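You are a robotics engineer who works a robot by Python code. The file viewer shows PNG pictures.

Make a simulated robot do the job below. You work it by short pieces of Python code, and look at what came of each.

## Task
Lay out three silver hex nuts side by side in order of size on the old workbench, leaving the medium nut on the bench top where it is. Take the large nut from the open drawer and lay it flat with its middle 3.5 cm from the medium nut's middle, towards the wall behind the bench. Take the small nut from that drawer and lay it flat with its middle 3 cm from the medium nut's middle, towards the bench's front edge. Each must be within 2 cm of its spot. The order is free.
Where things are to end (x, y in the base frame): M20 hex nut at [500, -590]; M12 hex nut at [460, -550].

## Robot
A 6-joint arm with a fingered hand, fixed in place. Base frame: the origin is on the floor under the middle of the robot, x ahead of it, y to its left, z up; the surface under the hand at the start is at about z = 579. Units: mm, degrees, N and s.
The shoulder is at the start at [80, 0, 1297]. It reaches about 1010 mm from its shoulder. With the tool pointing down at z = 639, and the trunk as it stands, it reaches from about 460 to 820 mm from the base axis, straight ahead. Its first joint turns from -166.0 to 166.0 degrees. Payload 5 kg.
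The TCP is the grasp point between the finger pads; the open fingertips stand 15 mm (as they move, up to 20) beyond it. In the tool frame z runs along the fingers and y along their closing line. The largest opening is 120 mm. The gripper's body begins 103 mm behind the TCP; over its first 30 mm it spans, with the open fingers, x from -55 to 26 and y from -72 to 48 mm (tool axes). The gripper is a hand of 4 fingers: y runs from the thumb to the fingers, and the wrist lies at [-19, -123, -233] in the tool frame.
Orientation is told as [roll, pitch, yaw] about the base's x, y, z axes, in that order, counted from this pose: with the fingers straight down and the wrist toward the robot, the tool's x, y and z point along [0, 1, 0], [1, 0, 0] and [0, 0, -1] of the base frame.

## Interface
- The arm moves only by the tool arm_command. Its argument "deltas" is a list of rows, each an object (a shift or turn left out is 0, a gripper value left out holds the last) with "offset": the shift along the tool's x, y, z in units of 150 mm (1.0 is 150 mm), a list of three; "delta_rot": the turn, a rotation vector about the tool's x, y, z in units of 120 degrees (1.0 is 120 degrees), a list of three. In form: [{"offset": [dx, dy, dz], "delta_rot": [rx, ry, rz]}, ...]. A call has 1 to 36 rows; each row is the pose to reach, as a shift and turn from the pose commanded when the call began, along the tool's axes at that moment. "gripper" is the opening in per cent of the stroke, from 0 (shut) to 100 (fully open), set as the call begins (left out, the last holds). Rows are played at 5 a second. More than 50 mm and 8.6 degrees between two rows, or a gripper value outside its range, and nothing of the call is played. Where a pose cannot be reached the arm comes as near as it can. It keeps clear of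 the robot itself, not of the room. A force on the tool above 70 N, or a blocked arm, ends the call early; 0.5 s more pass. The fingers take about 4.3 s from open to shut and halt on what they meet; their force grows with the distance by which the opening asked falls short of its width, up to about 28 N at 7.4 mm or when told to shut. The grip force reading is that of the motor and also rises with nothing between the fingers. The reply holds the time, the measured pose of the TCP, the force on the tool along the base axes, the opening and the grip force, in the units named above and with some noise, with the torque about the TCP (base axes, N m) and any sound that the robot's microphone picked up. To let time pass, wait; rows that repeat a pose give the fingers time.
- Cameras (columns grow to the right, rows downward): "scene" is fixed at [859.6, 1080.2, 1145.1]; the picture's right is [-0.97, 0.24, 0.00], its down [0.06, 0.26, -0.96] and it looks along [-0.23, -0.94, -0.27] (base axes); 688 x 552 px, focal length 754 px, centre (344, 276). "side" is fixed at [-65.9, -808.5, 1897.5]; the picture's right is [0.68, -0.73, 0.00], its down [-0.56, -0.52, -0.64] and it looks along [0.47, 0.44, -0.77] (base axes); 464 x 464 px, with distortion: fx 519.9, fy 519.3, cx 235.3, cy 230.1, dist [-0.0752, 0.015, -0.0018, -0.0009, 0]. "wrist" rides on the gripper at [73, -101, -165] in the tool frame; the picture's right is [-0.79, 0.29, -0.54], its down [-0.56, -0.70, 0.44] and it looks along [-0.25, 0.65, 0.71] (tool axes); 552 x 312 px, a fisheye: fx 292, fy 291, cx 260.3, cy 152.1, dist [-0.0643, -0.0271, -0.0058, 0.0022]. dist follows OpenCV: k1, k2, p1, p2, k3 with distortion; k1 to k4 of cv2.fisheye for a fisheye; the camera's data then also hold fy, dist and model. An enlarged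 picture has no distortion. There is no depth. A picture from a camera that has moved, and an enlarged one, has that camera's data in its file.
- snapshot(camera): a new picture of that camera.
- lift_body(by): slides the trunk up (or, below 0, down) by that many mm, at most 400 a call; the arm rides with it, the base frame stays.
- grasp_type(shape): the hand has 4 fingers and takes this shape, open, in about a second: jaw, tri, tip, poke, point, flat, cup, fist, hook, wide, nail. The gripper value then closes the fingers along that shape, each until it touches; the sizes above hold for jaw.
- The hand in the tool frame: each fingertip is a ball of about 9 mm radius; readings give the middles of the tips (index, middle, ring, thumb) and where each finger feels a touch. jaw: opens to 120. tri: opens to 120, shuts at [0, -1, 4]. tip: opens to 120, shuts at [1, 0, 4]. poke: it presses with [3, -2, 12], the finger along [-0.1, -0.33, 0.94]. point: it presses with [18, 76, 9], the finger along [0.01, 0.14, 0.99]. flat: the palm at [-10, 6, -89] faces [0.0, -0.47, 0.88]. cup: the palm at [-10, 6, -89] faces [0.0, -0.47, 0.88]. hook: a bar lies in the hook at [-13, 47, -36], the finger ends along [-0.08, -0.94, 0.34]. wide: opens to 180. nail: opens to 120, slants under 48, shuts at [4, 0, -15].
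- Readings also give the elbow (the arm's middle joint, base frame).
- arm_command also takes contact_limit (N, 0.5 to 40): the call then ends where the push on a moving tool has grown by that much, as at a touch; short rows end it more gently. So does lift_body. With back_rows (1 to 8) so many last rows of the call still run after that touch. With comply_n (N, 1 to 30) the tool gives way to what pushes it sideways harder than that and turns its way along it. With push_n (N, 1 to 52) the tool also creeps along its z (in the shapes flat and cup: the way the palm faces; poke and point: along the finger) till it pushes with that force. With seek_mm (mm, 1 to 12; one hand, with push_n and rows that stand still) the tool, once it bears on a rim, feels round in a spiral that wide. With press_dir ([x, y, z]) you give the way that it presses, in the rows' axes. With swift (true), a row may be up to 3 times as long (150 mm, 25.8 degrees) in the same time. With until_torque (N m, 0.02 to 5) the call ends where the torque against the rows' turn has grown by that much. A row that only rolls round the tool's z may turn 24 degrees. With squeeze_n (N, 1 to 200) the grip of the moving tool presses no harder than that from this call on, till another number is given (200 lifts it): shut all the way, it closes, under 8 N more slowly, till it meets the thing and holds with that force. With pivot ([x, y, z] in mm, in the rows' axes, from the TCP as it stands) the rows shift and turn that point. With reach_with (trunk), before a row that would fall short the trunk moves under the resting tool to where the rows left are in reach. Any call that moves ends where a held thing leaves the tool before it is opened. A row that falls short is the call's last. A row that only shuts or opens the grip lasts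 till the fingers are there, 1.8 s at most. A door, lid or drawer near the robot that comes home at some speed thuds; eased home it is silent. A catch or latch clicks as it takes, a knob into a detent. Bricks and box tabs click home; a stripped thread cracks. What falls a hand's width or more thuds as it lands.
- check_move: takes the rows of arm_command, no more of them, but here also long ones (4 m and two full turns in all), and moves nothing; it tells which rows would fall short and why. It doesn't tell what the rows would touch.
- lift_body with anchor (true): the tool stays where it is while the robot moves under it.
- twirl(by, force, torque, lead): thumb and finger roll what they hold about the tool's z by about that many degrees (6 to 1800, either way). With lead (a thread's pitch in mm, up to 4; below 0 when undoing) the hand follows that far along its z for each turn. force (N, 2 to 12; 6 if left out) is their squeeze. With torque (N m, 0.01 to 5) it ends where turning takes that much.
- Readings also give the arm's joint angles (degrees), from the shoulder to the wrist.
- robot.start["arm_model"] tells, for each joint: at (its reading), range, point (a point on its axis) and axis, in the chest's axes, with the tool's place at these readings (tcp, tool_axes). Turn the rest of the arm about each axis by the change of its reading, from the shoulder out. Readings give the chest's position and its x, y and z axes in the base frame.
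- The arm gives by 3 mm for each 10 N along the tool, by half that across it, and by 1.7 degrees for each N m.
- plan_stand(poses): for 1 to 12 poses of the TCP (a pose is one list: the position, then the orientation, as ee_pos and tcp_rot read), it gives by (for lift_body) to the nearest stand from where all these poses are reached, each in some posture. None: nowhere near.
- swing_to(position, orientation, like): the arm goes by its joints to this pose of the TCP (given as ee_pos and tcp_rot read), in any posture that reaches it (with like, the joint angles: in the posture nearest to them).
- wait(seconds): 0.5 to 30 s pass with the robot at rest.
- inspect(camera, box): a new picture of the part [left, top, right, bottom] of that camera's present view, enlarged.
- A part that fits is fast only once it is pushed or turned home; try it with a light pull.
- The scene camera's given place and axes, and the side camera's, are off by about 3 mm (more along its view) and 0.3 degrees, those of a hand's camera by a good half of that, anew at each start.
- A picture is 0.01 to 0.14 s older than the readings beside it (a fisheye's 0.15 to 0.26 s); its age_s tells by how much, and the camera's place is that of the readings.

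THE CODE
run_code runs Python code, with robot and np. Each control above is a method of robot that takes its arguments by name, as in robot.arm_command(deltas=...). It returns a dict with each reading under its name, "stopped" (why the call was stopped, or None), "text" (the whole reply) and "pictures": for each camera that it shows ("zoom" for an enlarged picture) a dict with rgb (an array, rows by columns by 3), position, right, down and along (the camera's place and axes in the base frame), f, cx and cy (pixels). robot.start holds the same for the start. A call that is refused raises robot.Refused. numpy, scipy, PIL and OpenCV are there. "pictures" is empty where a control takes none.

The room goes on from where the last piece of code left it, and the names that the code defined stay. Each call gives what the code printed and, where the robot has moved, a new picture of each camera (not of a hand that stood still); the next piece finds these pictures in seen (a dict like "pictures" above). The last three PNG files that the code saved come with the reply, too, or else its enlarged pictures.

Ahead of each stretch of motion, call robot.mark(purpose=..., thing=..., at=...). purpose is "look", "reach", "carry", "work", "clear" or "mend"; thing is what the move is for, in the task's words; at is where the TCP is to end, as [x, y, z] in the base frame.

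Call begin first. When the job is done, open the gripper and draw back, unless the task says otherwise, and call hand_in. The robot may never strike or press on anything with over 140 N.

Request:
begin()

```text
The code runs in /workdir/runs/start0.
t: 0.0
ee_pos: [666.2, 259.9, 1079.1]
tcp_rot: [0.0, 0.0, 0.0]
wrist_force: [-0.4, 0.0, -0.2]
wrist_torque: [-0.02, 0.01, -0.02]
opening: 119.3
grasp_force: 0.0
shape: jaw
fingertips: [[8.7, 67.9, 4.0], [-13.9, 69.3, 4.9], [-36.2, 69.5, 0.6], [0.1, -69.2, 1.9]]
joint angles: [-27.4, 45.4, 0.0, 104.4, -17.8, -114.9, 14.8]
elbow: [358.6, 144.7, 1036.6]
trunk travel left (down, up): [-576.0, 264.0]
chest position: [0.1, 1.4, 1296.3]
chest axes: [[1.0, 0.0002, -0.0001], [-0.0002, 1.0, -0.0001], [0.0001, 0.0001, 1.0]]
at 0 s; pictures: scene, wrist, side
```

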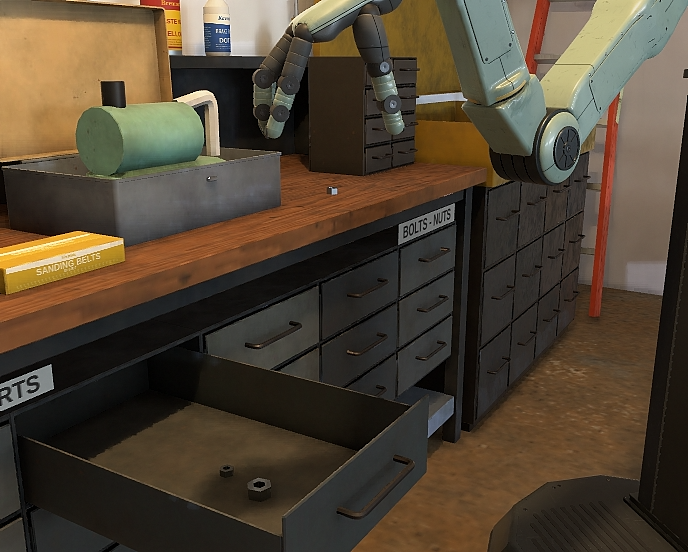

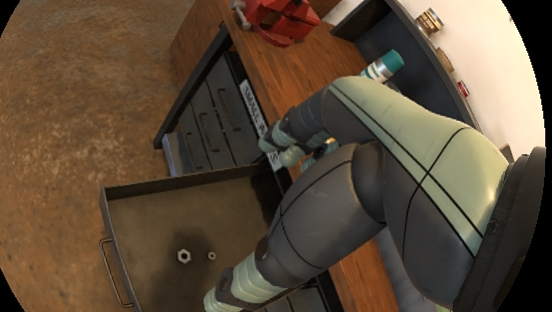

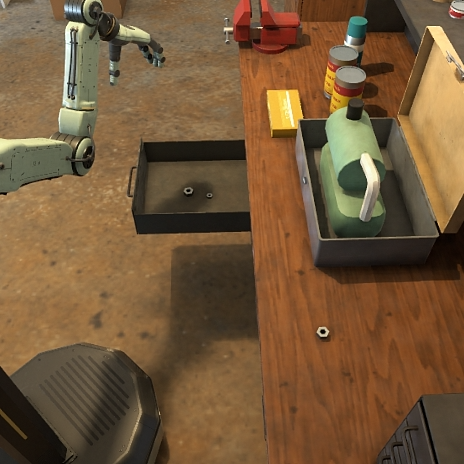

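```python
import json
from PIL import Image
s=robot.start
print(s.keys())
print(s['arm_model'])
for k,p in s['pictures'].items():
    print(k,{a:(b if a!='rgb' else b.shape) for a,b in p.items()})
Z={}
Z['sc_dr']=robot.inspect(camera='scene',box=[200,440,290,512])['pictures']['zoom']
Z['si_dr']=robot.inspect(camera='side',box=[170,165,226,221])['pictures']['zoom']
Z['wr_dr']=robot.inspect(camera='wrist',box=[165,230,230,280])['pictures']['zoom']
for k,p in Z.items():
    print(k,{a:(b if a!='rgb' else b.shape) for a,b in p.items()})
```

```text
dict_keys(['stopped', 'text', 't', 'ee_pos', 'tcp_rot', 'wrist_force', 'wrist_torque', 'opening', 'grasp_force', 'shape', 'fingertips', 'joint angles', 'elbow', 'trunk travel left (down, up)', 'chest position', 'chest axes', 'pictures', 'arm_model'])
{'at': [-27.42, 45.4, 0.0, 104.42, -17.77, -114.95, 14.8], 'range': [[-164.0, 164.0], [-66.0, 124.0], [0.0, 0.0], [2.0, 147.0], [-164.0, 164.0], [-115.0, 115.0], [-172.0, 172.0]], 'point': [[79.9, -0.1, 105.1], [79.9, -0.1, 0.1], [157.1, 39.9, -85.7], [361.3, 145.9, -258.2], [439.6, 186.5, -183.6], [542.7, 239.9, 16.2], [584.8, 240.0, -39.7]], 'axis': [[0.0001, 0.0001, -1.0], [0.4604, -0.8877, 0.0], [0.0, 0.0, 0.0], [0.4604, -0.8877, 0.0], [0.4462, 0.2314, 0.8645], [0.2043, -0.9668, 0.1534], [0.6018, 0.0005, -0.7986]], 'slides': [False, False, False, False, False, False, False], 'tcp': [665.6, 259.5, -216.8], 'tool_axes': [[-0.0003, 1.0, 0.0003], [1.0, 0.0003, 0.0], [0.0, 0.0003, -1.0]]}
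scene {'position': array([ 859.6, 1080.2, 1145.1]), 'right': array([-0.9719,  0.2353,  0.    ]), 'down': array([ 0.0641,  0.2647, -0.9622]), 'along': array([-0.2264, -0.9352, -0.2724]), 'f': 754.4, 'cx': 344.0, 'cy': 276.0, 'age_s': 0.055, 'rgb': (552, 688, 3)}
wrist {'position': array([ 565.4,  331.7, 1245.9]), 'right': array([ 0.2893, -0.7894,  0.5415]), 'down': array([-0.7002, -0.5603, -0.4426]), 'along': array([ 0.6527, -0.2512, -0.7147]), 'f': 292.0, 'cx': 260.3, 'cy': 152.1, 'fy': 291.0, 'dist': array([-0.0643, -0.0271, -0.0058,  0.0022]), 'model': 'fisheye', 'age_s': 0.176, 'rgb': (312, 552, 3)}
side {'position': array([ -65.9, -808.5, 1897.5]), 'right': array([ 0.6811, -0.7322,  0.    ]), 'down': array([-0.5622, -0.5229, -0.6407]), 'along': array([ 0.4692,  0.4364, -0.7678]), 'f': 519.9, 'cx': 235.3, 'cy': 230.1, 'fy': 519.3, 'dist': array([-0.0752,  0.015 , -0.0018, -0.0009,  0.    ]), 'model': 'radial', 'age_s': 0.054, 'rgb': (464, 464, 3)}
sc_dr {'position': array([ 859.6, 1080.2, 1145.1]), 'right': array([-0.9719,  0.2353,  0.    ]), 'down': array([ 0.0641,  0.2647, -0.9622]), 'along': array([-0.2264, -0.9352, -0.2724]), 'f': 5766.7, 'cx': 1100.8, 'cy': -1252.9, 'age_s': 0.055, 'rgb': (552, 688, 3)}
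si_dr {'position': array([ -65.9, -808.5, 1897.5]), 'right': array([ 0.6811, -0.7322,  0.    ]), 'down': array([-0.5622, -0.5229, -0.6407]), 'along': array([ 0.4692,  0.4364, -0.7678]), 'f': 4291.0, 'cx': 540.2, 'cy': 538.8, 'age_s': 0.054, 'rgb': (464, 464, 3)}
wr_dr {'position': array([ 565.4,  331.7, 1245.9]), 'right': array([ 0.2893, -0.7894,  0.5415]), 'down': array([-0.7002, -0.5603, -0.4426]), 'along': array([ 0.6527, -0.2512, -0.7147]), 'f': 2059.2, 'cx': 771.6, 'cy': -527.9, 'age_s': 0.176, 'rgb': (552, 552, 3)}
at 0 s; pictures: 002_zoom.png, 003_zoom.png, 004_zoom.png
```

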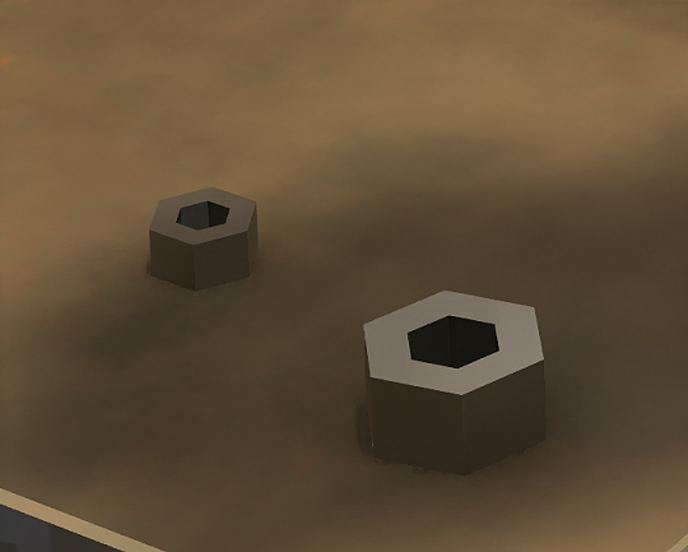

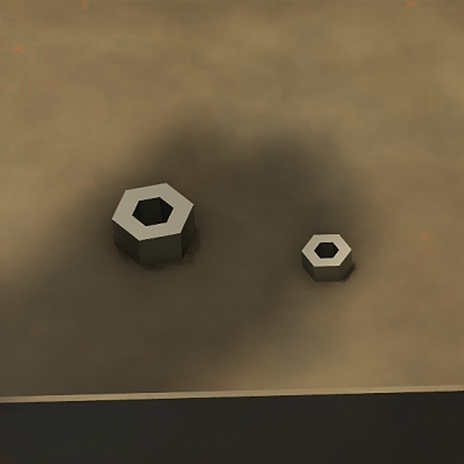

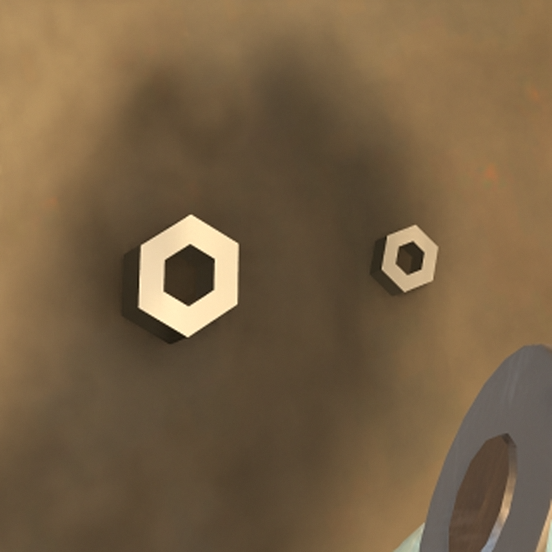

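```python
import cv2
def ray(p,u,v):
    f=p['f'];fy=p.get('fy',f)
    if 'dist' in p:
        K=np.array([[f,0,p['cx']],[0,fy,p['cy']],[0,0,1.]])
        pt=np.array([[[u,v]]],float)
        if p['model']=='fisheye': x,y=cv2.fisheye.undistortPoints(pt,K,np.array(p['dist'],float))[0,0]
        else: x,y=cv2.undistortPoints(pt,K,np.array(p['dist'],float))[0,0]
    else: x,y=(u-p['cx'])/f,(v-p['cy'])/fy
    d=p['right']*x+p['down']*y+p['along']
    return np.array(p['position'],float),d/np.linalg.norm(d)
def tri(*rs):
    A=np.zeros((3,3));b=np.zeros(3)
    for o,d in rs:
        M=np.eye(3)-np.outer(d,d);A+=M;b+=M@o
    x=np.linalg.solve(A,b)
    return x.round(1),[round(float(np.linalg.norm(np.cross(x-o,d))),1) for o,d in rs]
def atz(p,u,v,z):
    o,d=ray(p,u,v);return o+d*(z-o[2])/d[2]
def proj(p,X):
    X=np.atleast_2d(np.array(X,float))-p['position']
    c=np.stack([X@p['right'],X@p['down'],X@p['along']],1)
    f=p['f'];fy=p.get('fy',f)
    K=np.array([[f,0,p['cx']],[0,fy,p['cy']],[0,0,1.]])
    if 'dist' in p:
        if p['model']=='fisheye': return cv2.fisheye.projectPoints(c[None],np.zeros(3),np.zeros(3),K,np.array(p['dist'],float))[0][0]
        return cv2.projectPoints(c,np.zeros(3),np.zeros(3),K,np.array(p['dist'],float))[0][:,0]
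    return np.stack([c[:,0]/c[:,2]*f+p['cx'],c[:,1]/c[:,2]*fy+p['cy']],1)
print('big',tri(ray(Z['sc_dr'],453,341),ray(Z['si_dr'],153,211),ray(Z['wr_dr'],189,275)))
print('small',tri(ray(Z['sc_dr'],203,215),ray(Z['si_dr'],327,250),ray(Z['wr_dr'],410,258)))
print('big2',tri(ray(Z['sc_dr'],453,341),ray(Z['si_dr'],153,211)))
P=s['pictures']
print('med',tri(ray(P['scene'],333,189),ray(P['side'],323,331)))
Z['sc_m']=robot.inspect(camera='scene',box=[303,166,363,214])['pictures']['zoom']
Z['si_m']=robot.inspect(camera='side',box=[293,302,353,362])['pictures']['zoom']
```

```text
big (array([754.1, 175.7, 594. ]), [4.8, 2.4, 2.5])
small (array([792.6, 110.5, 587.3]), [4.7, 2.5, 2.3])
big2 (array([754.9, 174.5, 594.5]), [3.5, 3.5])
med (array([ 483.7, -567.4,  869.4]), [2.7, 2.7])
at 0 s; pictures: 005_zoom.png, 006_zoom.png
```

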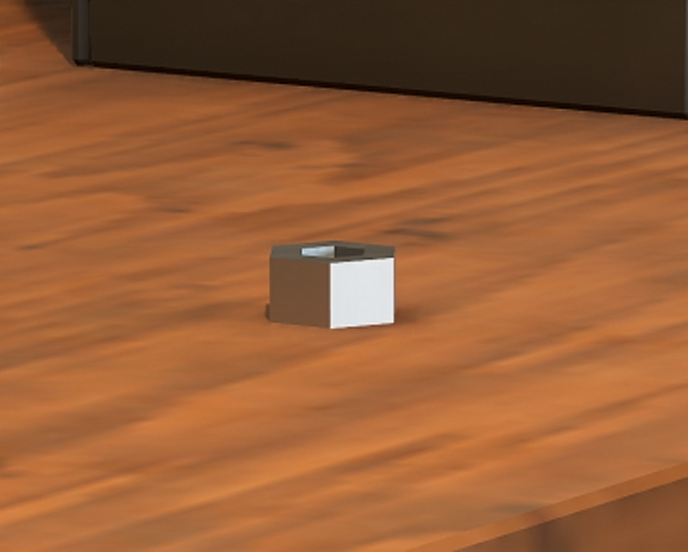

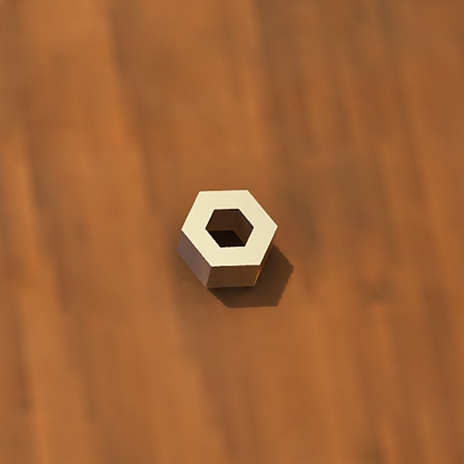

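```python
np.set_printoptions(precision=1,suppress=True)
print('med',tri(ray(Z['sc_m'],332.5,251),ray(Z['si_m'],229.5,228)))
def hexfit(p,pts,z):
    X=np.array([atz(p,u,v,z) for u,v in pts]);c=X.mean(0)
    d=X-c;r=np.hypot(d[:,0],d[:,1]);a=np.arctan2(d[:,1],d[:,0])
    ang=np.degrees(np.angle(np.exp(6j*a).sum())/6)
    print('centre',c,'AF',(r.mean()*np.sqrt(3)).round(1),'r',r,'vertex angle',ang.round(1))
hexfit(Z['wr_dr'],[(191,214),(239,243),(238,305),(188,338),(138,308),(140,245)],595)
hexfit(Z['si_dr'],[(165,182),(194,204),(181,233),(140,240),(112,218),(125,189)],595)
hexfit(Z['sc_dr'],[(446,290),(534,307),(544,359),(463,394),(371,376),(364,324)],595)
hexfit(Z['wr_dr'],[(416,224),(438,247),(432,280),(404,293),(381,269),(387,236)],588)
hexfit(Z['si_dr'],[(339,233),(352,249),(339,266),(315,266),(302,250),(315,234)],588)
hexfit(Z['sc_dr'],[(213,186),(257,202),(248,231),(194,244),(150,229),(159,199)],588)
hexfit(Z['si_m'],[(247,190),(278,227),(261,264),(211,266),(181,229),(199,191)],869)
# drawer corners
for n,a,b in [('front-left(far)',(283,516),(141,141)),('front-right',(427,397),(132,208))]:
    print(n,tri(ray(P['scene'],*a),ray(P['side'],*b)))
Z['a']=robot.inspect(camera='side',box=[110,110,270,270])['pictures']['zoom']
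Z['b']=robot.inspect(camera='scene',box=[0,200,440,552])['pictures']['zoom']
Z['c']=robot.inspect(camera='side',box=[232,232,464,464])['pictures']['zoom']
```

```text
med (array([ 483.7, -568.9,  871. ]), [4.8, 4.8])
centre [751.8 177.5 595. ] AF 30.8 r [17.7 17.8 17.8 17.8 17.7 17.9] vertex angle 27.3
centre [750.7 174.4 595. ] AF 30.7 r [17.6 17.6 18.  17.6 17.5 18. ] vertex angle 27.5
centre [757.8 172.4 595. ] AF 30.3 r [17.4 17.4 17.5 17.4 17.5 17.6] vertex angle 27.3
centre [790.3 112.3 588. ] AF 18.4 r [10.8 10.6 10.4 10.9 10.6 10.5] vertex angle 14.9
centre [789.3 109.6 588. ] AF 18.4 r [10.8 10.5 10.9 10.6 10.5 10.6] vertex angle 14.6
centre [796.2 106.2 588. ] AF 18.3 r [10.6 10.4 10.8 10.4 10.5 10.9] vertex angle 14.5
centre [ 479.5 -567.5  869. ] AF 24.5 r [14.  14.2 14.2 14.1 14.2 14.3] vertex angle 15.0
front-left(far) (array([753.4, 402.1, 690.6]), [7.3, 7.3])
front-right (array([517.2, 170.9, 696.4]), [3.4, 3.4])
at 0 s; pictures: 007_zoom.png, 008_zoom.png, 009_zoom.png
```

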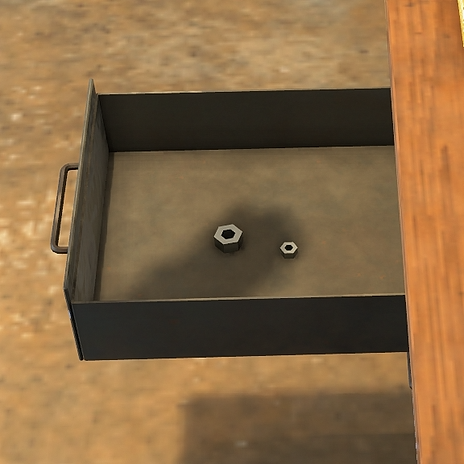

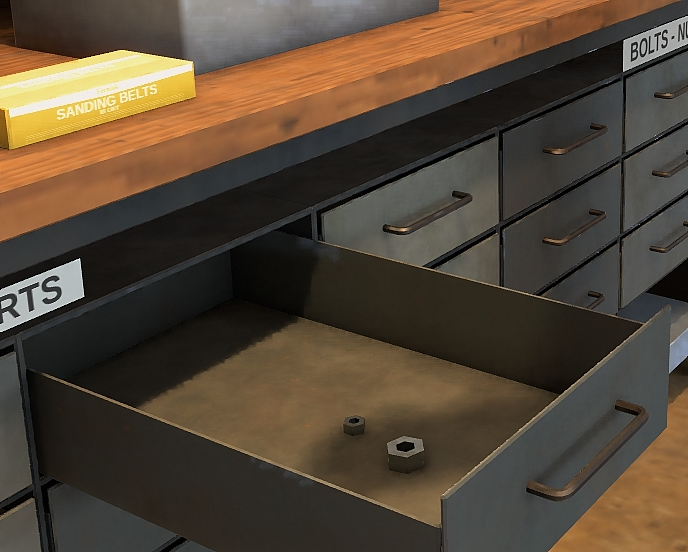

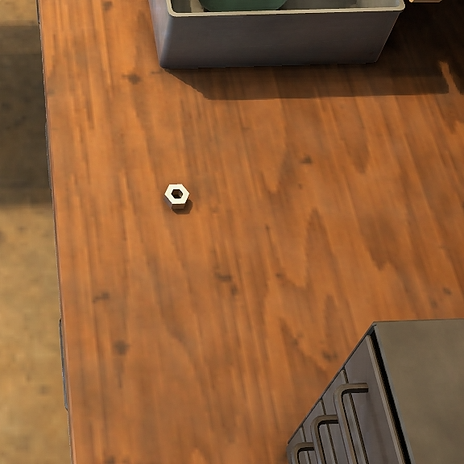

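```python
zb=857
print('bench edge',[atz(Z['a'],u,v,zb) for u,v in [(385,0),(416,463)]],[atz(Z['c'],u,v,zb) for u,v in [(38,0),(73,463)]])
print('drawer floor corners',[atz(Z['a'],u,v,579) for u,v in [(112,152),(393,146),(100,299)]])
for z in (680,690):
  print('drawer rim',z,[atz(Z['a'],u,v,z) for u,v in [(98,94),(390,88),(72,302),(405,293)]])
  print('drawer rim sc',z,[atz(Z['b'],u,v,z) for u,v in [(440,527),(28,370),(643,323),(278,231)]])
print('floor sc',[atz(Z['b'],u,v,579) for u,v in [(234,299),(559,394)]])
print('toolbox bottom',[atz(Z['c'],u,v,zb) for u,v in [(161,67),(377,62)]])
print('toolbox top',tri(ray(P['scene'],281,152),ray(P['side'],317,238)),tri(ray(P['scene'],113,180),ray(P['side'],300,119)))
print('cabinet',tri(ray(P['scene'],364,57),ray(Z['c'],373,321)))
print('sand box',tri(ray(P['scene'],124,238),ray(P['side'],271,129)))
print('green top',tri(ray(P['scene'],113,82),ray(P['side'],355,102)))
# nut heights from scene zoom
def hgt(p,top,bot,z):
    X=atz(p,*top,z);o,d=ray(p,*bot);t=((X-o)[:2]@d[:2])/(d[:2]@d[:2]);return z-(o+d*t)[2]
print(hgt(Z['sc_dr'],(463,394),(466,475),595),hgt(Z['sc_dr'],(194,244),(196,290),588),hgt(Z['sc_m'],(330,262),(331,328),871))
```

```text
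bench edge [array([959.8, 112. , 857. ]), array([ 507.4, -336.7,  857. ])] [array([ 593.7, -252.2,  857. ]), array([ 180.7, -667. ,  857. ])]
drawer floor corners [array([760.5, 402.1, 579. ]), array([1015.5,  144.6,  579. ]), array([583.7, 219.8, 579. ])]
drawer rim 680 [array([754.4, 401.6, 680. ]), array([1008.3,  145.2,  680. ]), array([510.3, 160. , 680. ]), array([766.8, -96.4, 680. ])]
drawer rim sc 680 [array([764.4, 415.4, 680. ]), array([1062.1,  121.8,  680. ]), array([538.7, 157. , 680. ]), array([ 851.6, -154. ,  680. ])]
drawer rim 690 [array([747.7, 391.6, 690. ]), array([999.5, 137.4, 690. ]), array([505.6, 152. , 690. ]), array([ 759.9, -102.3,  690. ])]
drawer rim sc 690 [array([766.4, 429.7, 690. ]), array([1057.8,  142.4,  690. ]), array([545.6, 176.8, 690. ]), array([ 851.8, -127.4,  690. ])]
floor sc [array([ 905.2, -213.9,  579. ]), array([598.1,  86.9, 579. ])]
toolbox bottom [array([ 617.8, -441. ,  857. ]), array([ 812.5, -638.7,  857. ])]
toolbox top (array([ 618.7, -434.5,  968.9]), [5.3, 5.3]) (array([ 931.7, -134. ,  968.8]), [2.0, 2.0])
cabinet (array([ 346.7, -809.5, 1156. ]), [4.6, 4.6])
sand box (array([916.1, -45.5, 894.6]), [4.0, 4.0])
green top (array([ 928.3, -295.5, 1111.5]), [2.2, 2.2])
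16.039044688714057 9.565731055168385 13.0879559064349
at 0 s; pictures: none, as the robot has not moved
```

```python
from scipy.spatial.transform import Rotation as Rot
from scipy.optimize import least_squares
R0=np.array([[0,1,0],[1,0,0],[0,0,-1.]]).T
def Rof(rpy): return Rot.from_euler('xyz',rpy,degrees=True).as_matrix()@R0
am=s['arm_model']
def fk(q,chest):
    pts=[np.array(p,float) for p in am['point']];ax=[np.array(a,float) for a in am['axis']]
    t=np.array(am['tcp'],float);R=np.array(am['tool_axes']).T
    for i in range(7):
        if i==2: continue
        Ri=Rot.from_rotvec(ax[i]/np.linalg.norm(ax[i])*np.radians(q[i]-am['at'][i])).as_matrix()
        for j in range(i+1,7): pts[j]=pts[i]+Ri@(pts[j]-pts[i]);ax[j]=Ri@ax[j]
        t=pts[i]+Ri@(t-pts[i]);R=Ri@R
    return t+chest,R,[p+chest for p in pts]
lo=np.array(am['range'])[:,0];hi=np.array(am['range'])[:,1];idx=[0,1,3,4,5,6]
def ik(p,rpy,chest,q0=None):
    q0=np.array(am['at'] if q0 is None else q0,float);Rt=Rof(rpy)
    def res(x):
        q=np.zeros(7);q[idx]=x;t,R,_=fk(q,chest)
        return np.r_[t-p,300*Rot.from_matrix(R@Rt.T).as_rotvec()]
    r=least_squares(res,np.clip(q0[idx],lo[idx]+.01,hi[idx]-.01),bounds=(lo[idx],hi[idx]))
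    q=np.zeros(7);q[idx]=r.x
    return q,round(float(np.linalg.norm(r.fun)),1)
ch=np.array(s['chest position'])
for dz in (0,-60,-120):
    c=ch+[0,0,dz];print('dz',dz)
    for n,p,ys in [('big',[752,176,578],[57.4,-2.6,-62.6]),('small',[790,111,575],[44.7,-15.3,-75.3]),('Pbig',[504,-593,860],[45,15,-45,-105,-135]),('Pbig^',[504,-593,930],[45,15,-45,-105,-135]),('Psm',[458,-547,855],[45,15,-45,-105,-135]),('Psm^',[458,-547,930],[45,15,-45,-105,-135])]:
        for y in ys:
            print(n,y,*ik(np.array(p,float),[0,0,y],c))
```

```text
dz 0
big 57.4 [ -6.2  46.1   0.   11.9  44.8 -38.8 -81.6] 34.9
big -2.6 [-16.4  41.2   0.   18.6 -25.8 -26.6  38.7] 0.0
big -62.6 [-23.8  47.2   0.   11.9 -42.  -58.1 108. ] 55.6
small 44.7 [ -1.6  46.2   0.   11.9  43.  -33.5 -73.8] 45.0
small -15.3 [-11.7  45.    0.   11.9 -36.6 -26.5  55.6] 20.6
small -75.3 [-17.6  48.2   0.   11.9 -40.2 -59.7 112.1] 82.1
Pbig 45 [  63.2   69.8    0.    11.9   34.7  -89.1 -110.4] 40.3
Pbig 15 [ 64.3  61.5   0.   27.7  36.6 -83.  -81.9] 0.0
Pbig -45 [ 58.2  38.5   0.   73.5   8.1 -75.8 -12.6] 0.0
Pbig -105 [ 47.1  43.2   0.   64.6 -30.7 -86.5  53.9] 0.0
Pbig -135 [ 44.8  55.9   0.   39.5 -37.1 -94.4  86.9] 0.0
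Pbig^ 45 [  63.2   74.9    0.    11.9   35.   -94.7 -107.3] 29.1
Pbig^ 15 [ 64.3  61.    0.   40.5  36.3 -92.9 -74.6] 0.0
Pbig^ -45 [ 58.2  42.2   0.   78.8   7.9 -84.8 -11.3] 0.0
Pbig^ -105 [ 47.1  46.4   0.   70.5 -30.8 -94.4  49.2] 0.0
Pbig^ -135 [  44.8   57.2    0.    48.6  -38.1 -102.6   80.5] 0.0
Psm 45 [  64.8   62.7    0.    24.3   35.   -99.4 -107.8] 0.0
Psm 15 [ 66.2  45.3   0.   59.8  36.8 -96.8 -74. ] 0.0
Psm -45 [ 59.7  29.3   0.   89.2   8.9 -82.4 -13. ] 0.0
Psm -105 [ 47.4  33.    0.   82.7 -30.6 -93.1  49.7] 0.0
Psm -135 [  44.8   41.9    0.    66.3  -38.4 -104.5   79. ] 0.0
Psm^ 45 [  64.8   61.4    0.    39.7   37.2 -110.7  -99.2] 0.0
Psm^ 15 [  66.2   48.4    0.    66.5   37.9 -104.7  -67.9] 0.0
Psm^ -45 [ 59.7  34.1   0.   94.5   8.8 -92.5 -11.5] 0.0
Psm^ -105 [  47.4   37.5    0.    88.1  -31.3 -101.7   44.6] 0.0
Psm^ -135 [  44.8   45.4    0.    72.5  -40.5 -112.1   72.5] 0.0
dz -60
big 57.4 [ -5.6  50.2   0.   11.9  41.6 -45.  -77.4] 4.3
big -2.6 [-16.4  31.1   0.   49.  -15.8 -45.7  26.5] 0.0
big -62.6 [-24.3  51.2   0.   11.9 -40.7 -64.2 105.1] 26.7
small 44.7 [ -1.1  50.3   0.   11.9  39.6 -39.5 -69.5] 13.8
small -15.3 [-11.9  38.7   0.   34.5 -24.2 -42.   40.8] 0.0
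small -75.3 [-18.   52.1   0.   11.9 -39.2 -65.5 109.5] 54.0
Pbig 45 [  63.2   74.2    0.    11.9   35.   -93.9 -107.7] 30.5
Pbig 15 [ 64.3  60.8   0.   39.3  36.3 -91.7 -75.4] 0.0
Pbig -45 [ 58.2  41.6   0.   78.2   7.9 -83.6 -11.5] 0.0
Pbig -105 [ 47.1  45.9   0.   69.8 -30.7 -93.3  49.9] 0.0
Pbig -135 [  44.8   56.8    0.    47.6  -37.9 -101.6   81.4] 0.0
Pbig^ 45 [  63.3   79.3    0.    11.9   35.5  -99.  -104.6] 23.3
Pbig^ 15 [ 64.3  63.5   0.   45.4  36.8 -98.8 -70.2] 0.0
Pbig^ -45 [ 58.2  46.5   0.   81.6   7.9 -91.8 -10.4] 0.0
Pbig^ -105 [  47.1   50.3    0.    73.4  -31.2 -100.2   45.7] 0.0
Pbig^ -135 [  44.8   60.1    0.    52.7  -39.3 -108.1   76. ] 0.0
Psm 45 [  64.8   61.1    0.    37.7   36.8 -109.  -100.7] 0.0
Psm 15 [  66.2   47.6    0.    65.5   37.6 -103.2  -69. ] 0.0
Psm -45 [ 59.7  33.    0.   93.6   8.8 -90.6 -11.8] 0.0
Psm -105 [  47.4   36.4    0.    87.2  -31.1 -100.1   45.6] 0.0
Psm -135 [  44.8   44.6    0.    71.5  -40.  -110.7   73.8] 0.0
Psm^ 45 [  64.8   65.4    0.    40.9   38.8 -115.   -95.5] 6.0
Psm^ 15 [  66.2   52.2    0.    69.6   39.2 -110.   -63.4] 0.0
Psm^ -45 [ 59.7  39.1   0.   97.    8.9 -99.9 -10.3] 0.0
Psm^ -105 [  47.4   42.1    0.    90.7  -32.3 -107.9   40.6] 0.0
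Psm^ -135 [  44.8   49.3    0.    74.3  -42.6 -115.    68. ] 12.1
dz -120
big 57.4 [ -5.6  40.2   0.   42.9  32.3 -62.3 -61.9] 0.0
big -2.6 [-16.4  28.9   0.   63.  -13.5 -57.1  22.7] 0.0
big -62.6 [-24.7  55.5   0.   11.9 -39.6 -70.4 102. ] 1.5
small 44.7 [ -0.9  43.8   0.   35.5  30.6 -54.9 -56.3] 0.0
small -15.3 [-11.9  34.3   0.   53.1 -19.6 -55.2  33.8] 0.0
small -75.3 [-18.4  56.2   0.   11.9 -38.4 -71.5 106.8] 29.5
Pbig 45 [  63.3   78.6    0.    11.9   35.4  -98.3 -105. ] 24.0
Pbig 15 [ 64.3  63.    0.   44.8  36.7 -97.9 -70.8] 0.0
Pbig -45 [ 58.2  45.7   0.   81.2   7.9 -90.7 -10.5] 0.0
Pbig -105 [ 47.1  49.6   0.   73.  -31.1 -99.3  46.3] 0.0
Pbig -135 [  44.8   59.5    0.    52.2  -39.1 -107.3   76.7] 0.0
Pbig^ 45 [  63.3   83.7    0.    11.9   36.1 -102.9 -101.9] 20.9
Pbig^ 15 [  64.3   67.4    0.    47.3   37.4 -103.5  -66.6] 0.0
Pbig^ -45 [ 58.2  51.6   0.   82.7   8.  -97.9  -9.5] 0.0
Pbig^ -105 [  47.1   55.1    0.    74.6  -31.9 -105.3   42.5] 0.0
Pbig^ -135 [  44.8   64.3    0.    54.3  -40.7 -112.5   72. ] 0.0
Psm 45 [  64.8   63.4    0.    43.1   38.7 -115.   -95.6] 1.1
Psm 15 [  66.2   51.1    0.    69.    38.9 -108.7  -64.5] 0.0
Psm -45 [ 59.7  37.8   0.   96.5   8.9 -98.1 -10.6] 0.0
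Psm -105 [  47.4   40.9    0.    90.2  -32.  -106.4   41.6] 0.0
Psm -135 [  44.8   48.3    0.    74.3  -42.  -115.    68.9] 5.4
Psm^ 45 [  64.7   75.1    0.    29.7   38.7 -115.   -95.9] 20.0
Psm^ 15 [  66.2   56.8    0.    70.8   40.8 -114.5  -59.3] 0.0
Psm^ -45 [  59.7   44.9    0.    98.1    9.2 -106.7   -9.2] 0.0
Psm^ -105 [  47.4   47.6    0.    91.8  -33.6 -113.4   36.8] 0.0
Psm^ -135 [  44.7   53.7    0.    73.5  -44.9 -115.    64.3] 36.6
at 0 s; pictures: none, as the robot has not moved
```

```python
robot.mark(purpose='reach',thing='large nut (M20 hex nut) in the open drawer',at=[752,173,590])
r=robot.grasp_type(shape='nail');print(r['text'])
r=robot.lift_body(by=-60);print(r['text'])
```

```text
t: 0.9
ee_pos: [666.1, 259.8, 1079.2]
tcp_rot: [0.0, 0.0, 0.0]
wrist_force: [0.0, 0.0, 0.1]
wrist_torque: [0.0, 0.0, 0.0]
opening: 115.8
grasp_force: 0.1
shape: nail
fingertips: [[-0.2, 63.1, 5.7], [-11.8, -4.4, -49.2], [-33.8, -8.8, -63.1], [0.5, -70.0, 1.7]]
joint angles: [-27.4, 45.4, 0.0, 104.4, -17.8, -115.0, 14.8]
elbow: [358.6, 144.7, 1036.6]
trunk travel left (down, up): [-576.0, 264.0]
chest position: [0.0, 1.4, 1296.3]
chest axes: [[1.0, -0.0001, 0.0], [0.0001, 1.0, -0.0001], [0.0, 0.0001, 1.0]]
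t: 2.2
ee_pos: [665.6, 259.6, 1020.6]
tcp_rot: [0.0, 0.0, 0.0]
wrist_force: [-0.2, -0.1, -0.2]
wrist_torque: [0.02, 0.0, -0.02]
opening: 115.8
grasp_force: 0.0
shape: nail
fingertips: [[-0.2, 63.1, 5.7], [-12.2, -3.6, -54.5], [-32.9, -8.3, -65.0], [0.5, -70.0, 1.7]]
joint angles: [-27.4, 45.4, 0.0, 104.4, -17.8, -114.9, 14.8]
elbow: [361.6, 146.5, 979.4]
trunk travel left (down, up): [-516.0, 324.0]
chest position: [1.0, 0.1, 1236.4]
chest axes: [[1.0, 0.0, 0.0002], [0.0, 1.0, -0.0001], [-0.0002, 0.0001, 1.0]]
at 2 s; pictures: scene, wrist, side
```

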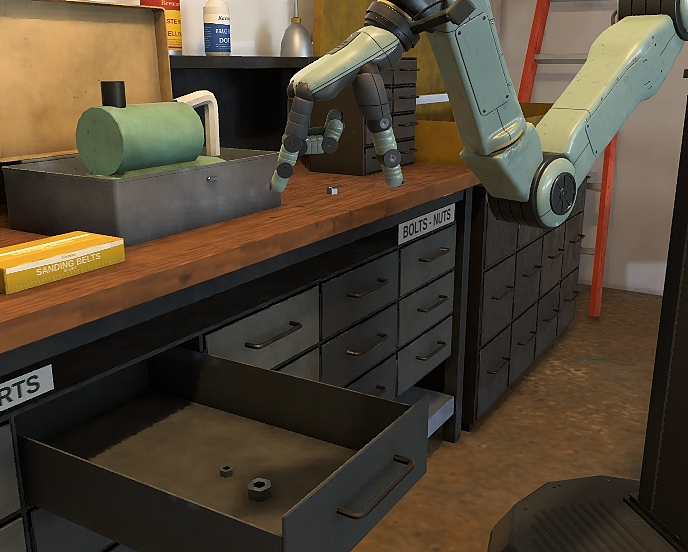

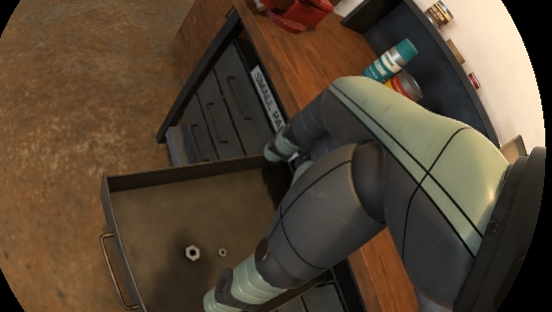

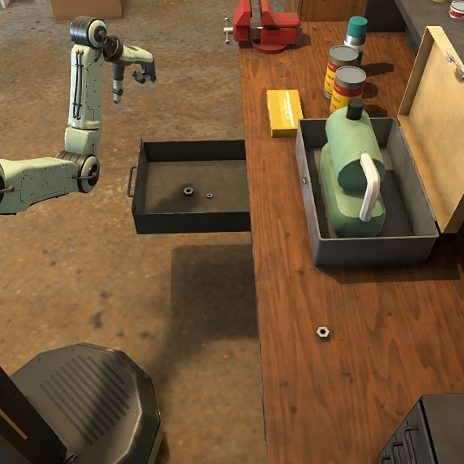

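```python
from scipy.interpolate import splprep,splev
last=r
def show(r):
    print({k:r.get(k) for k in ['stopped','t','ee_pos','tcp_rot','wrist_force','opening','grasp_force','fingertips','joint angles','chest position']})
def rows_to(poses,base=None):
    p0,e0=base if base is not None else (np.array(last['ee_pos'],float),last['tcp_rot'])
    Rb=Rof(e0);out=[]
    for p,e in poses:
        out.append({'offset':(Rb.T@(np.array(p)-p0)/150).tolist(),'delta_rot':(Rot.from_matrix(Rb.T@Rof(e)).as_rotvec(degrees=True)/120).tolist()})
    return out
def prof(n,ramp=0.3):
    t=(np.arange(n)+.5)/n;v=np.minimum(1,np.minimum(t,1-t)/ramp);v=np.sin(v*np.pi/2)
    return np.cumsum(v)/v.sum()
def path(wps,e1,n,blend=60,rot=(0,1),p0=None,e0=None,ramp=0.3):
    p0=np.array(last['ee_pos'] if p0 is None else p0,float);e0=np.array(last['tcp_rot'] if e0 is None else e0,float)
    W=[p0]+[np.array(w,float) for w in wps];pts=[W[0]]
    for i in range(1,len(W)-1):
        a,b,c=W[i-1],W[i],W[i+1];la,lc=np.linalg.norm(a-b),np.linalg.norm(c-b)
        bl=blend[i-1] if np.ndim(blend) else blend
        A=b+(a-b)/la*min(bl,la*(.8 if i==1 else .5));C=b+(c-b)/lc*min(bl,lc*(.8 if i==len(W)-2 else .5))
        pts+=[(1-t)**2*A+2*t*(1-t)*b+t*t*C for t in np.linspace(0,1,20)]
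    pts=np.array(pts+[W[-1]]);L=np.r_[0,np.cumsum(np.linalg.norm(np.diff(pts,axis=0),axis=1))]
    out=[]
    for f in prof(n,ramp):
        p=np.array([np.interp(f*L[-1],L,pts[:,k]) for k in range(3)])
        g=np.clip((f-rot[0])/(rot[1]-rot[0]),0,1);g=g*g*(3-2*g)
        out.append((p,e0+(np.array(e1)-e0)*g))
    return out
def go(poses,**kw):
    global last
    last=robot.arm_command(deltas=rows_to(poses),**kw);print(last['text']);return last
ps=path([[752,175,760],[752,175,640]],[0,0,-2.6],15,blend=100)
print(robot.check_move(deltas=rows_to(ps))['text'])
go(ps,gripper=36)
```

```text
every row is in reach
fingertips at the last pose, as now bent (base frame): [[816.0, 172.0, 634.0], [748.0, 163.0, 694.0], [743.0, 143.0, 704.0], [682.0, 178.0, 637.0]]
t: 5.6
ee_pos: [752.2, 175.1, 638.1]
tcp_rot: [0.2, 0.0, -2.5]
wrist_force: [0.2, -0.1, 0.4]
wrist_torque: [-0.04, -0.05, 0.03]
opening: 43.8
grasp_force: 0.1
shape: nail
fingertips: [[3.5, 30.9, -14.9], [-12.2, -3.6, -54.5], [-32.5, -8.3, -66.4], [3.0, -32.5, -17.2]]
joint angles: [-16.3, 28.8, 0.0, 63.1, -13.2, -57.1, 22.7]
elbow: [302.5, 62.8, 900.8]
joints allow a turn about the tool's z of: [50.0, -70.0]
trunk travel left (down, up): [-516.0, 324.0]
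chest position: [1.4, 0.0, 1236.4]
chest axes: [[1.0, 0.0, -0.0001], [0.0, 1.0, 0.0], [0.0001, 0.0, 1.0]]
at 6 s; pictures: scene, wrist, side
```

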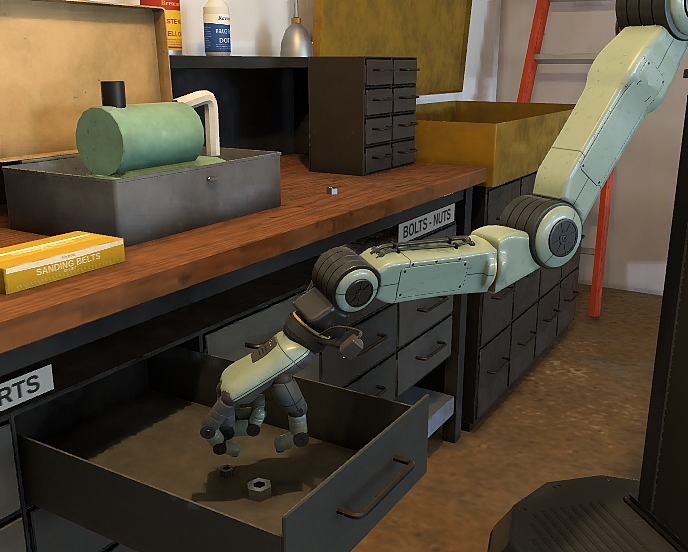

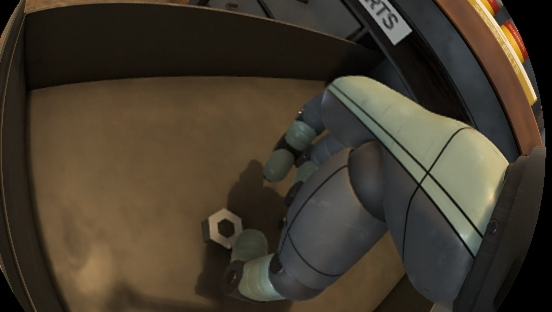

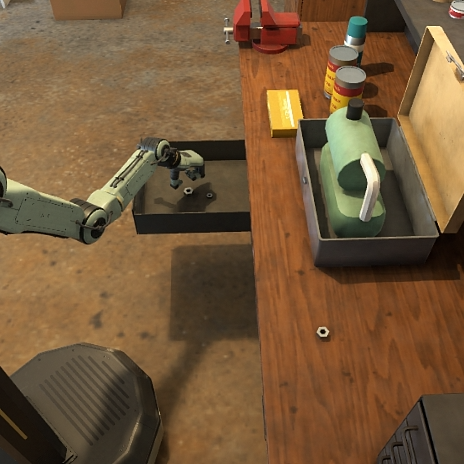

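```python
Z['w1']=robot.inspect(camera='wrist',box=[180,135,320,275])['pictures']['zoom']
Z['s1']=robot.inspect(camera='scene',box=[190,410,320,514])['pictures']['zoom']
Z['d1']=robot.inspect(camera='side',box=[155,150,225,220])['pictures']['zoom']
def tips(r):
    R=Rof(r['tcp_rot']);return np.array([np.array(r['ee_pos'])+R@np.array(r['fingertips'][i]) for i in (0,3)])
T=tips(last);print(T)
for k in ('w1','s1','d1'): print(k,proj(Z[k],T))
```

```text
[[783.2 177.2 653. ]
 [719.9 179.5 655.3]]
w1 [[370.1 127.6]
 [281.2 414.4]]
s1 [[260.8 212. ]
 [513.3 178.9]]
d1 [[255.5 154.5]
 [163.  212.5]]
at 6 s; pictures: 016_zoom.png, 017_zoom.png, 018_zoom.png
```

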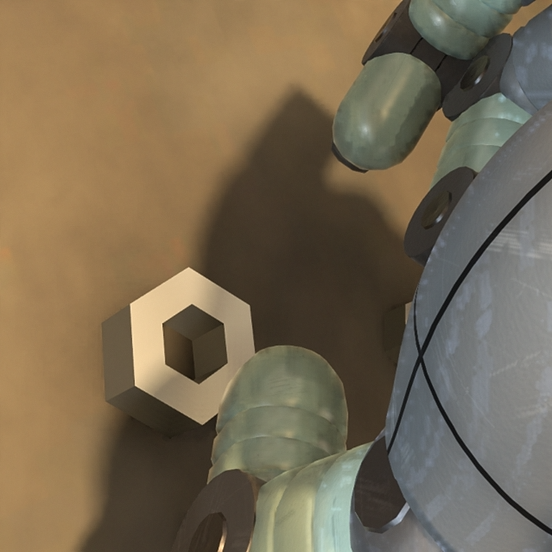

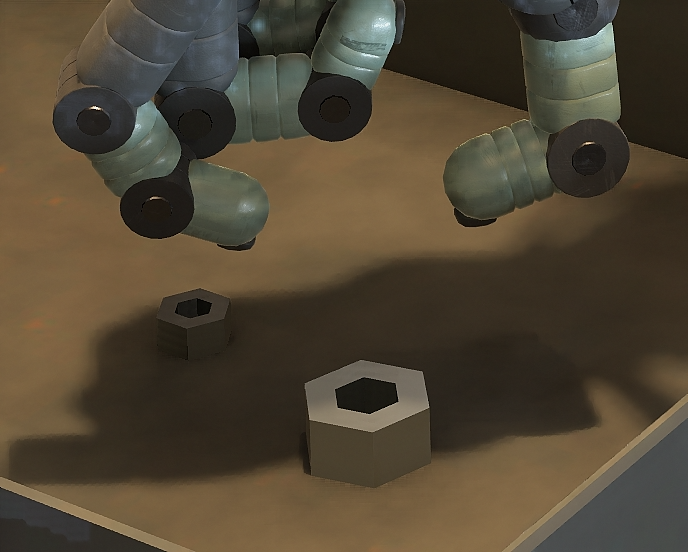

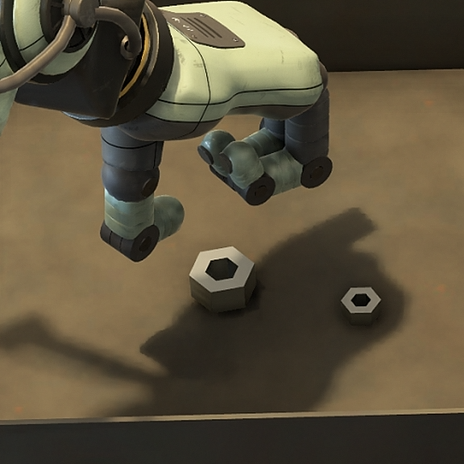

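```python
for z in (593,595,597):
    print(z,atz(Z['w1'],195,343.5,z))
    X=[atz(Z['w1'],u,v,z) for u,v in [(189,267),(250,305),(202,424),(135,385),(131,304)]]
    print(np.linalg.norm(X[0]-X[2]),np.linalg.norm(X[1]-X[3]),(X[0]+X[2])/2,(X[1]+X[3])/2,np.degrees(np.arctan2(*(X[0]-X[2])[1::-1])))
print(atz(Z['w1'],374,126,653),atz(Z['w1'],283,408,655.3))
```

```text
593 [752.3 175.  593. ]
35.30281104810268 35.517674030694806 [752.5 175.  593. ] [752.5 174.9 593. ] 26.736917034329373
595 [751.4 175.7 595. ]
34.967232996314685 35.18005355511786 [751.6 175.7 595. ] [751.6 175.6 595. ] 26.736917034329363
597 [750.5 176.4 597. ]
34.63165494452667 34.84243307954091 [750.6 176.4 597. ] [750.6 176.4 597. ] 26.736917034329313
[784.2 176.4 653. ] [721.  179.4 655.3]
at 6 s; pictures: none, as the robot has not moved
```

```python
robot.mark(purpose='reach',thing='large nut (M20 hex nut) in the open drawer',at=[751.8,172,575])
go(path([[751.8,172,610],[751.8,172,581]],[0,0,-2.8],6,blend=15))
hold=lambda n:[{'offset':[0,0,0],'delta_rot':[0,0,0]}]*n
last=robot.arm_command(deltas=hold(5),push_n=3);print(last['text'])
Z['s2']=robot.inspect(camera='scene',box=[200,430,320,526])['pictures']['zoom']
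Z['w2']=robot.inspect(camera='wrist',box=[190,135,330,275])['pictures']['zoom']
```

```text
t: 7.2
ee_pos: [752.1, 171.6, 582.9]
tcp_rot: [-0.4, 0.2, -3.0]
wrist_force: [-0.3, 0.4, -1.4]
wrist_torque: [-0.01, -0.02, -0.04]
opening: 43.8
grasp_force: 0.1
shape: nail
fingertips: [[3.5, 30.9, -14.9], [-12.2, -3.6, -54.5], [-32.5, -8.3, -66.4], [3.0, -32.5, -17.2]]
joint angles: [-16.3, 30.8, 0.0, 50.1, -16.1, -47.0, 26.7]
elbow: [313.1, 67.6, 905.4]
joints allow a turn about the tool's z of: [40.0, -50.0]
trunk travel left (down, up): [-516.0, 324.0]
chest position: [1.3, 0.0, 1236.5]
chest axes: [[1.0, 0.0, -0.0001], [0.0, 1.0, 0.0], [0.0001, 0.0, 1.0]]
t: 8.6
ee_pos: [751.6, 173.0, 575.1]
tcp_rot: [-0.4, 0.2, -3.0]
wrist_force: [0.3, 0.1, 0.0]
mean force: [-0.03, -0.11, -0.06]
wrist_torque: [0.01, -0.01, 0.02]
opening: 43.8
grasp_force: 0.0
shape: nail
fingertips: [[3.5, 30.9, -14.9], [-12.2, -3.6, -54.5], [-32.5, -8.3, -66.4], [3.0, -32.5, -17.2]]
joint angles: [-16.3, 31.2, 0.0, 48.4, -16.5, -45.6, 27.2]
elbow: [314.2, 70.7, 911.9]
joints allow a turn about the tool's z of: [30.0, -50.0]
trunk travel left (down, up): [-516.0, 324.0]
chest position: [1.3, 0.1, 1236.4]
chest axes: [[1.0, 0.0, -0.0001], [0.0, 1.0, -0.0001], [0.0001, 0.0001, 1.0]]
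at 9 s; pictures: scene, wrist, side, 021_zoom.png, 022_zoom.png
```

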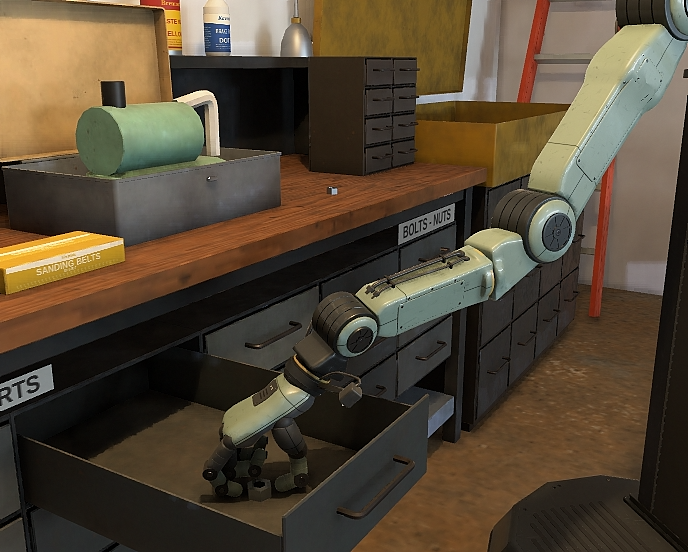

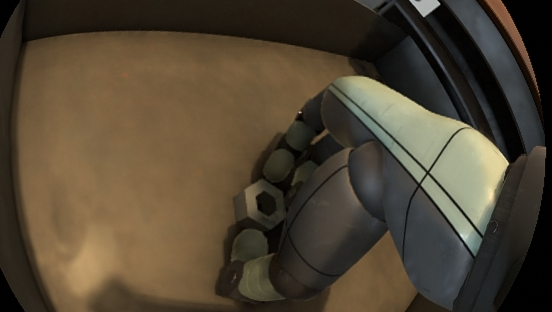

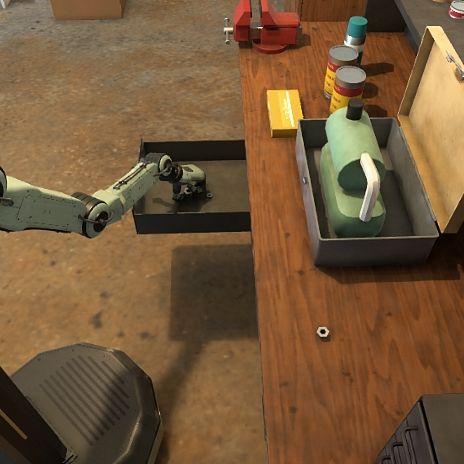

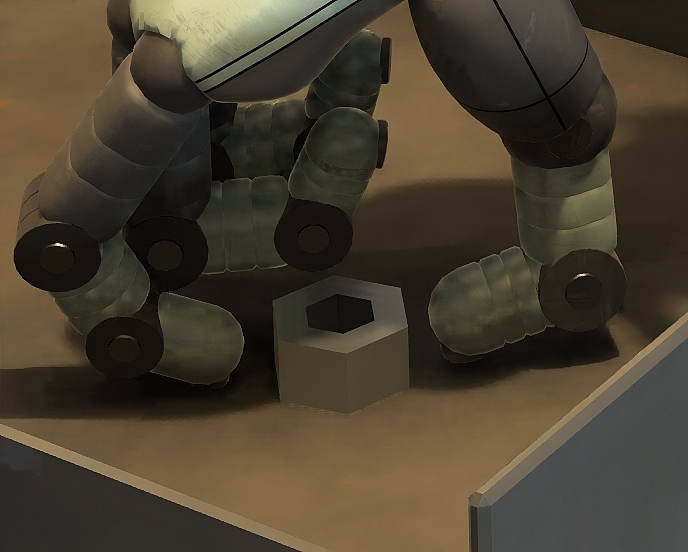

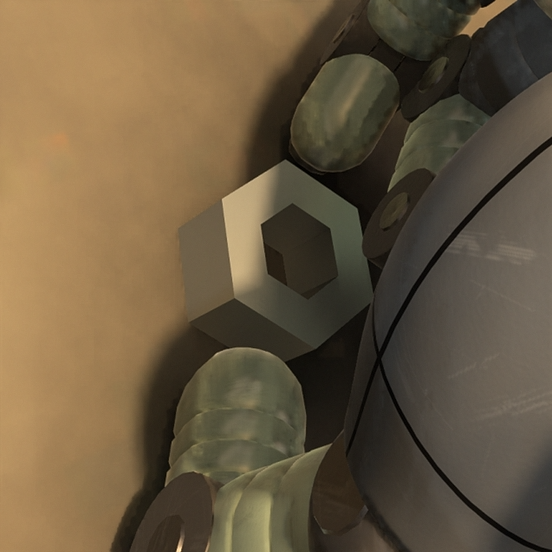

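```python
last=robot.arm_command(deltas=hold(3),push_n=3);show(last);print(last.get('mean force'))
last=robot.arm_command(deltas=hold(5),push_n=3,gripper=0,squeeze_n=5);print(last['text'])
Z['s2']=robot.inspect(camera='scene',box=[200,430,320,526])['pictures']['zoom']
Z['w2']=robot.inspect(camera='wrist',box=[190,135,330,275])['pictures']['zoom']
```

```text
{'stopped': None, 't': 9.4, 'ee_pos': [752.5, 173.5, 574.1], 'tcp_rot': [-0.3, 0.0, -3.0], 'wrist_force': [0.1, -0.8, 2.5], 'opening': 43.7, 'grasp_force': 0.0, 'fingertips': [[3.5, 30.9, -14.9], [-12.2, -3.6, -54.5], [-32.5, -8.3, -66.4], [3.0, -32.5, -17.2]], 'joint angles': [-16.3, 31.5, 0.0, 47.4, -16.8, -44.8, 27.6], 'chest position': [0.9, -0.1, 1236.5]}
[0.42, -0.24, 0.34]
t: 11.4
ee_pos: [752.6, 173.3, 573.7]
tcp_rot: [-0.3, -0.1, -3.0]
wrist_force: [0.1, -0.3, 5.4]
mean force: [0.26, 0.23, 2.95]
wrist_torque: [0.03, -0.11, 0.03]
opening: 26.1
grasp_force: 4.0
shape: nail
fingertips: [[3.8, 20.7, -15.4], [-11.6, -3.7, -65.7], [-33.5, -7.6, -75.3], [2.7, -24.0, -17.3]]
touch: [[5.4, 14.8, -11.7], -, -, [3.6, -16.6, -16.7]]
joint angles: [-16.3, 31.5, 0.0, 47.3, -16.8, -44.6, 27.6]
elbow: [317.3, 69.5, 909.5]
joints allow a turn about the tool's z of: [30.0, -50.0]
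trunk travel left (down, up): [-516.0, 324.0]
chest position: [0.6, -0.1, 1236.5]
chest axes: [[1.0, 0.0, 0.0005], [0.0, 1.0, 0.0001], [-0.0005, -0.0001, 1.0]]
at 11 s; pictures: scene, wrist, side, 026_zoom.png, 027_zoom.png
```

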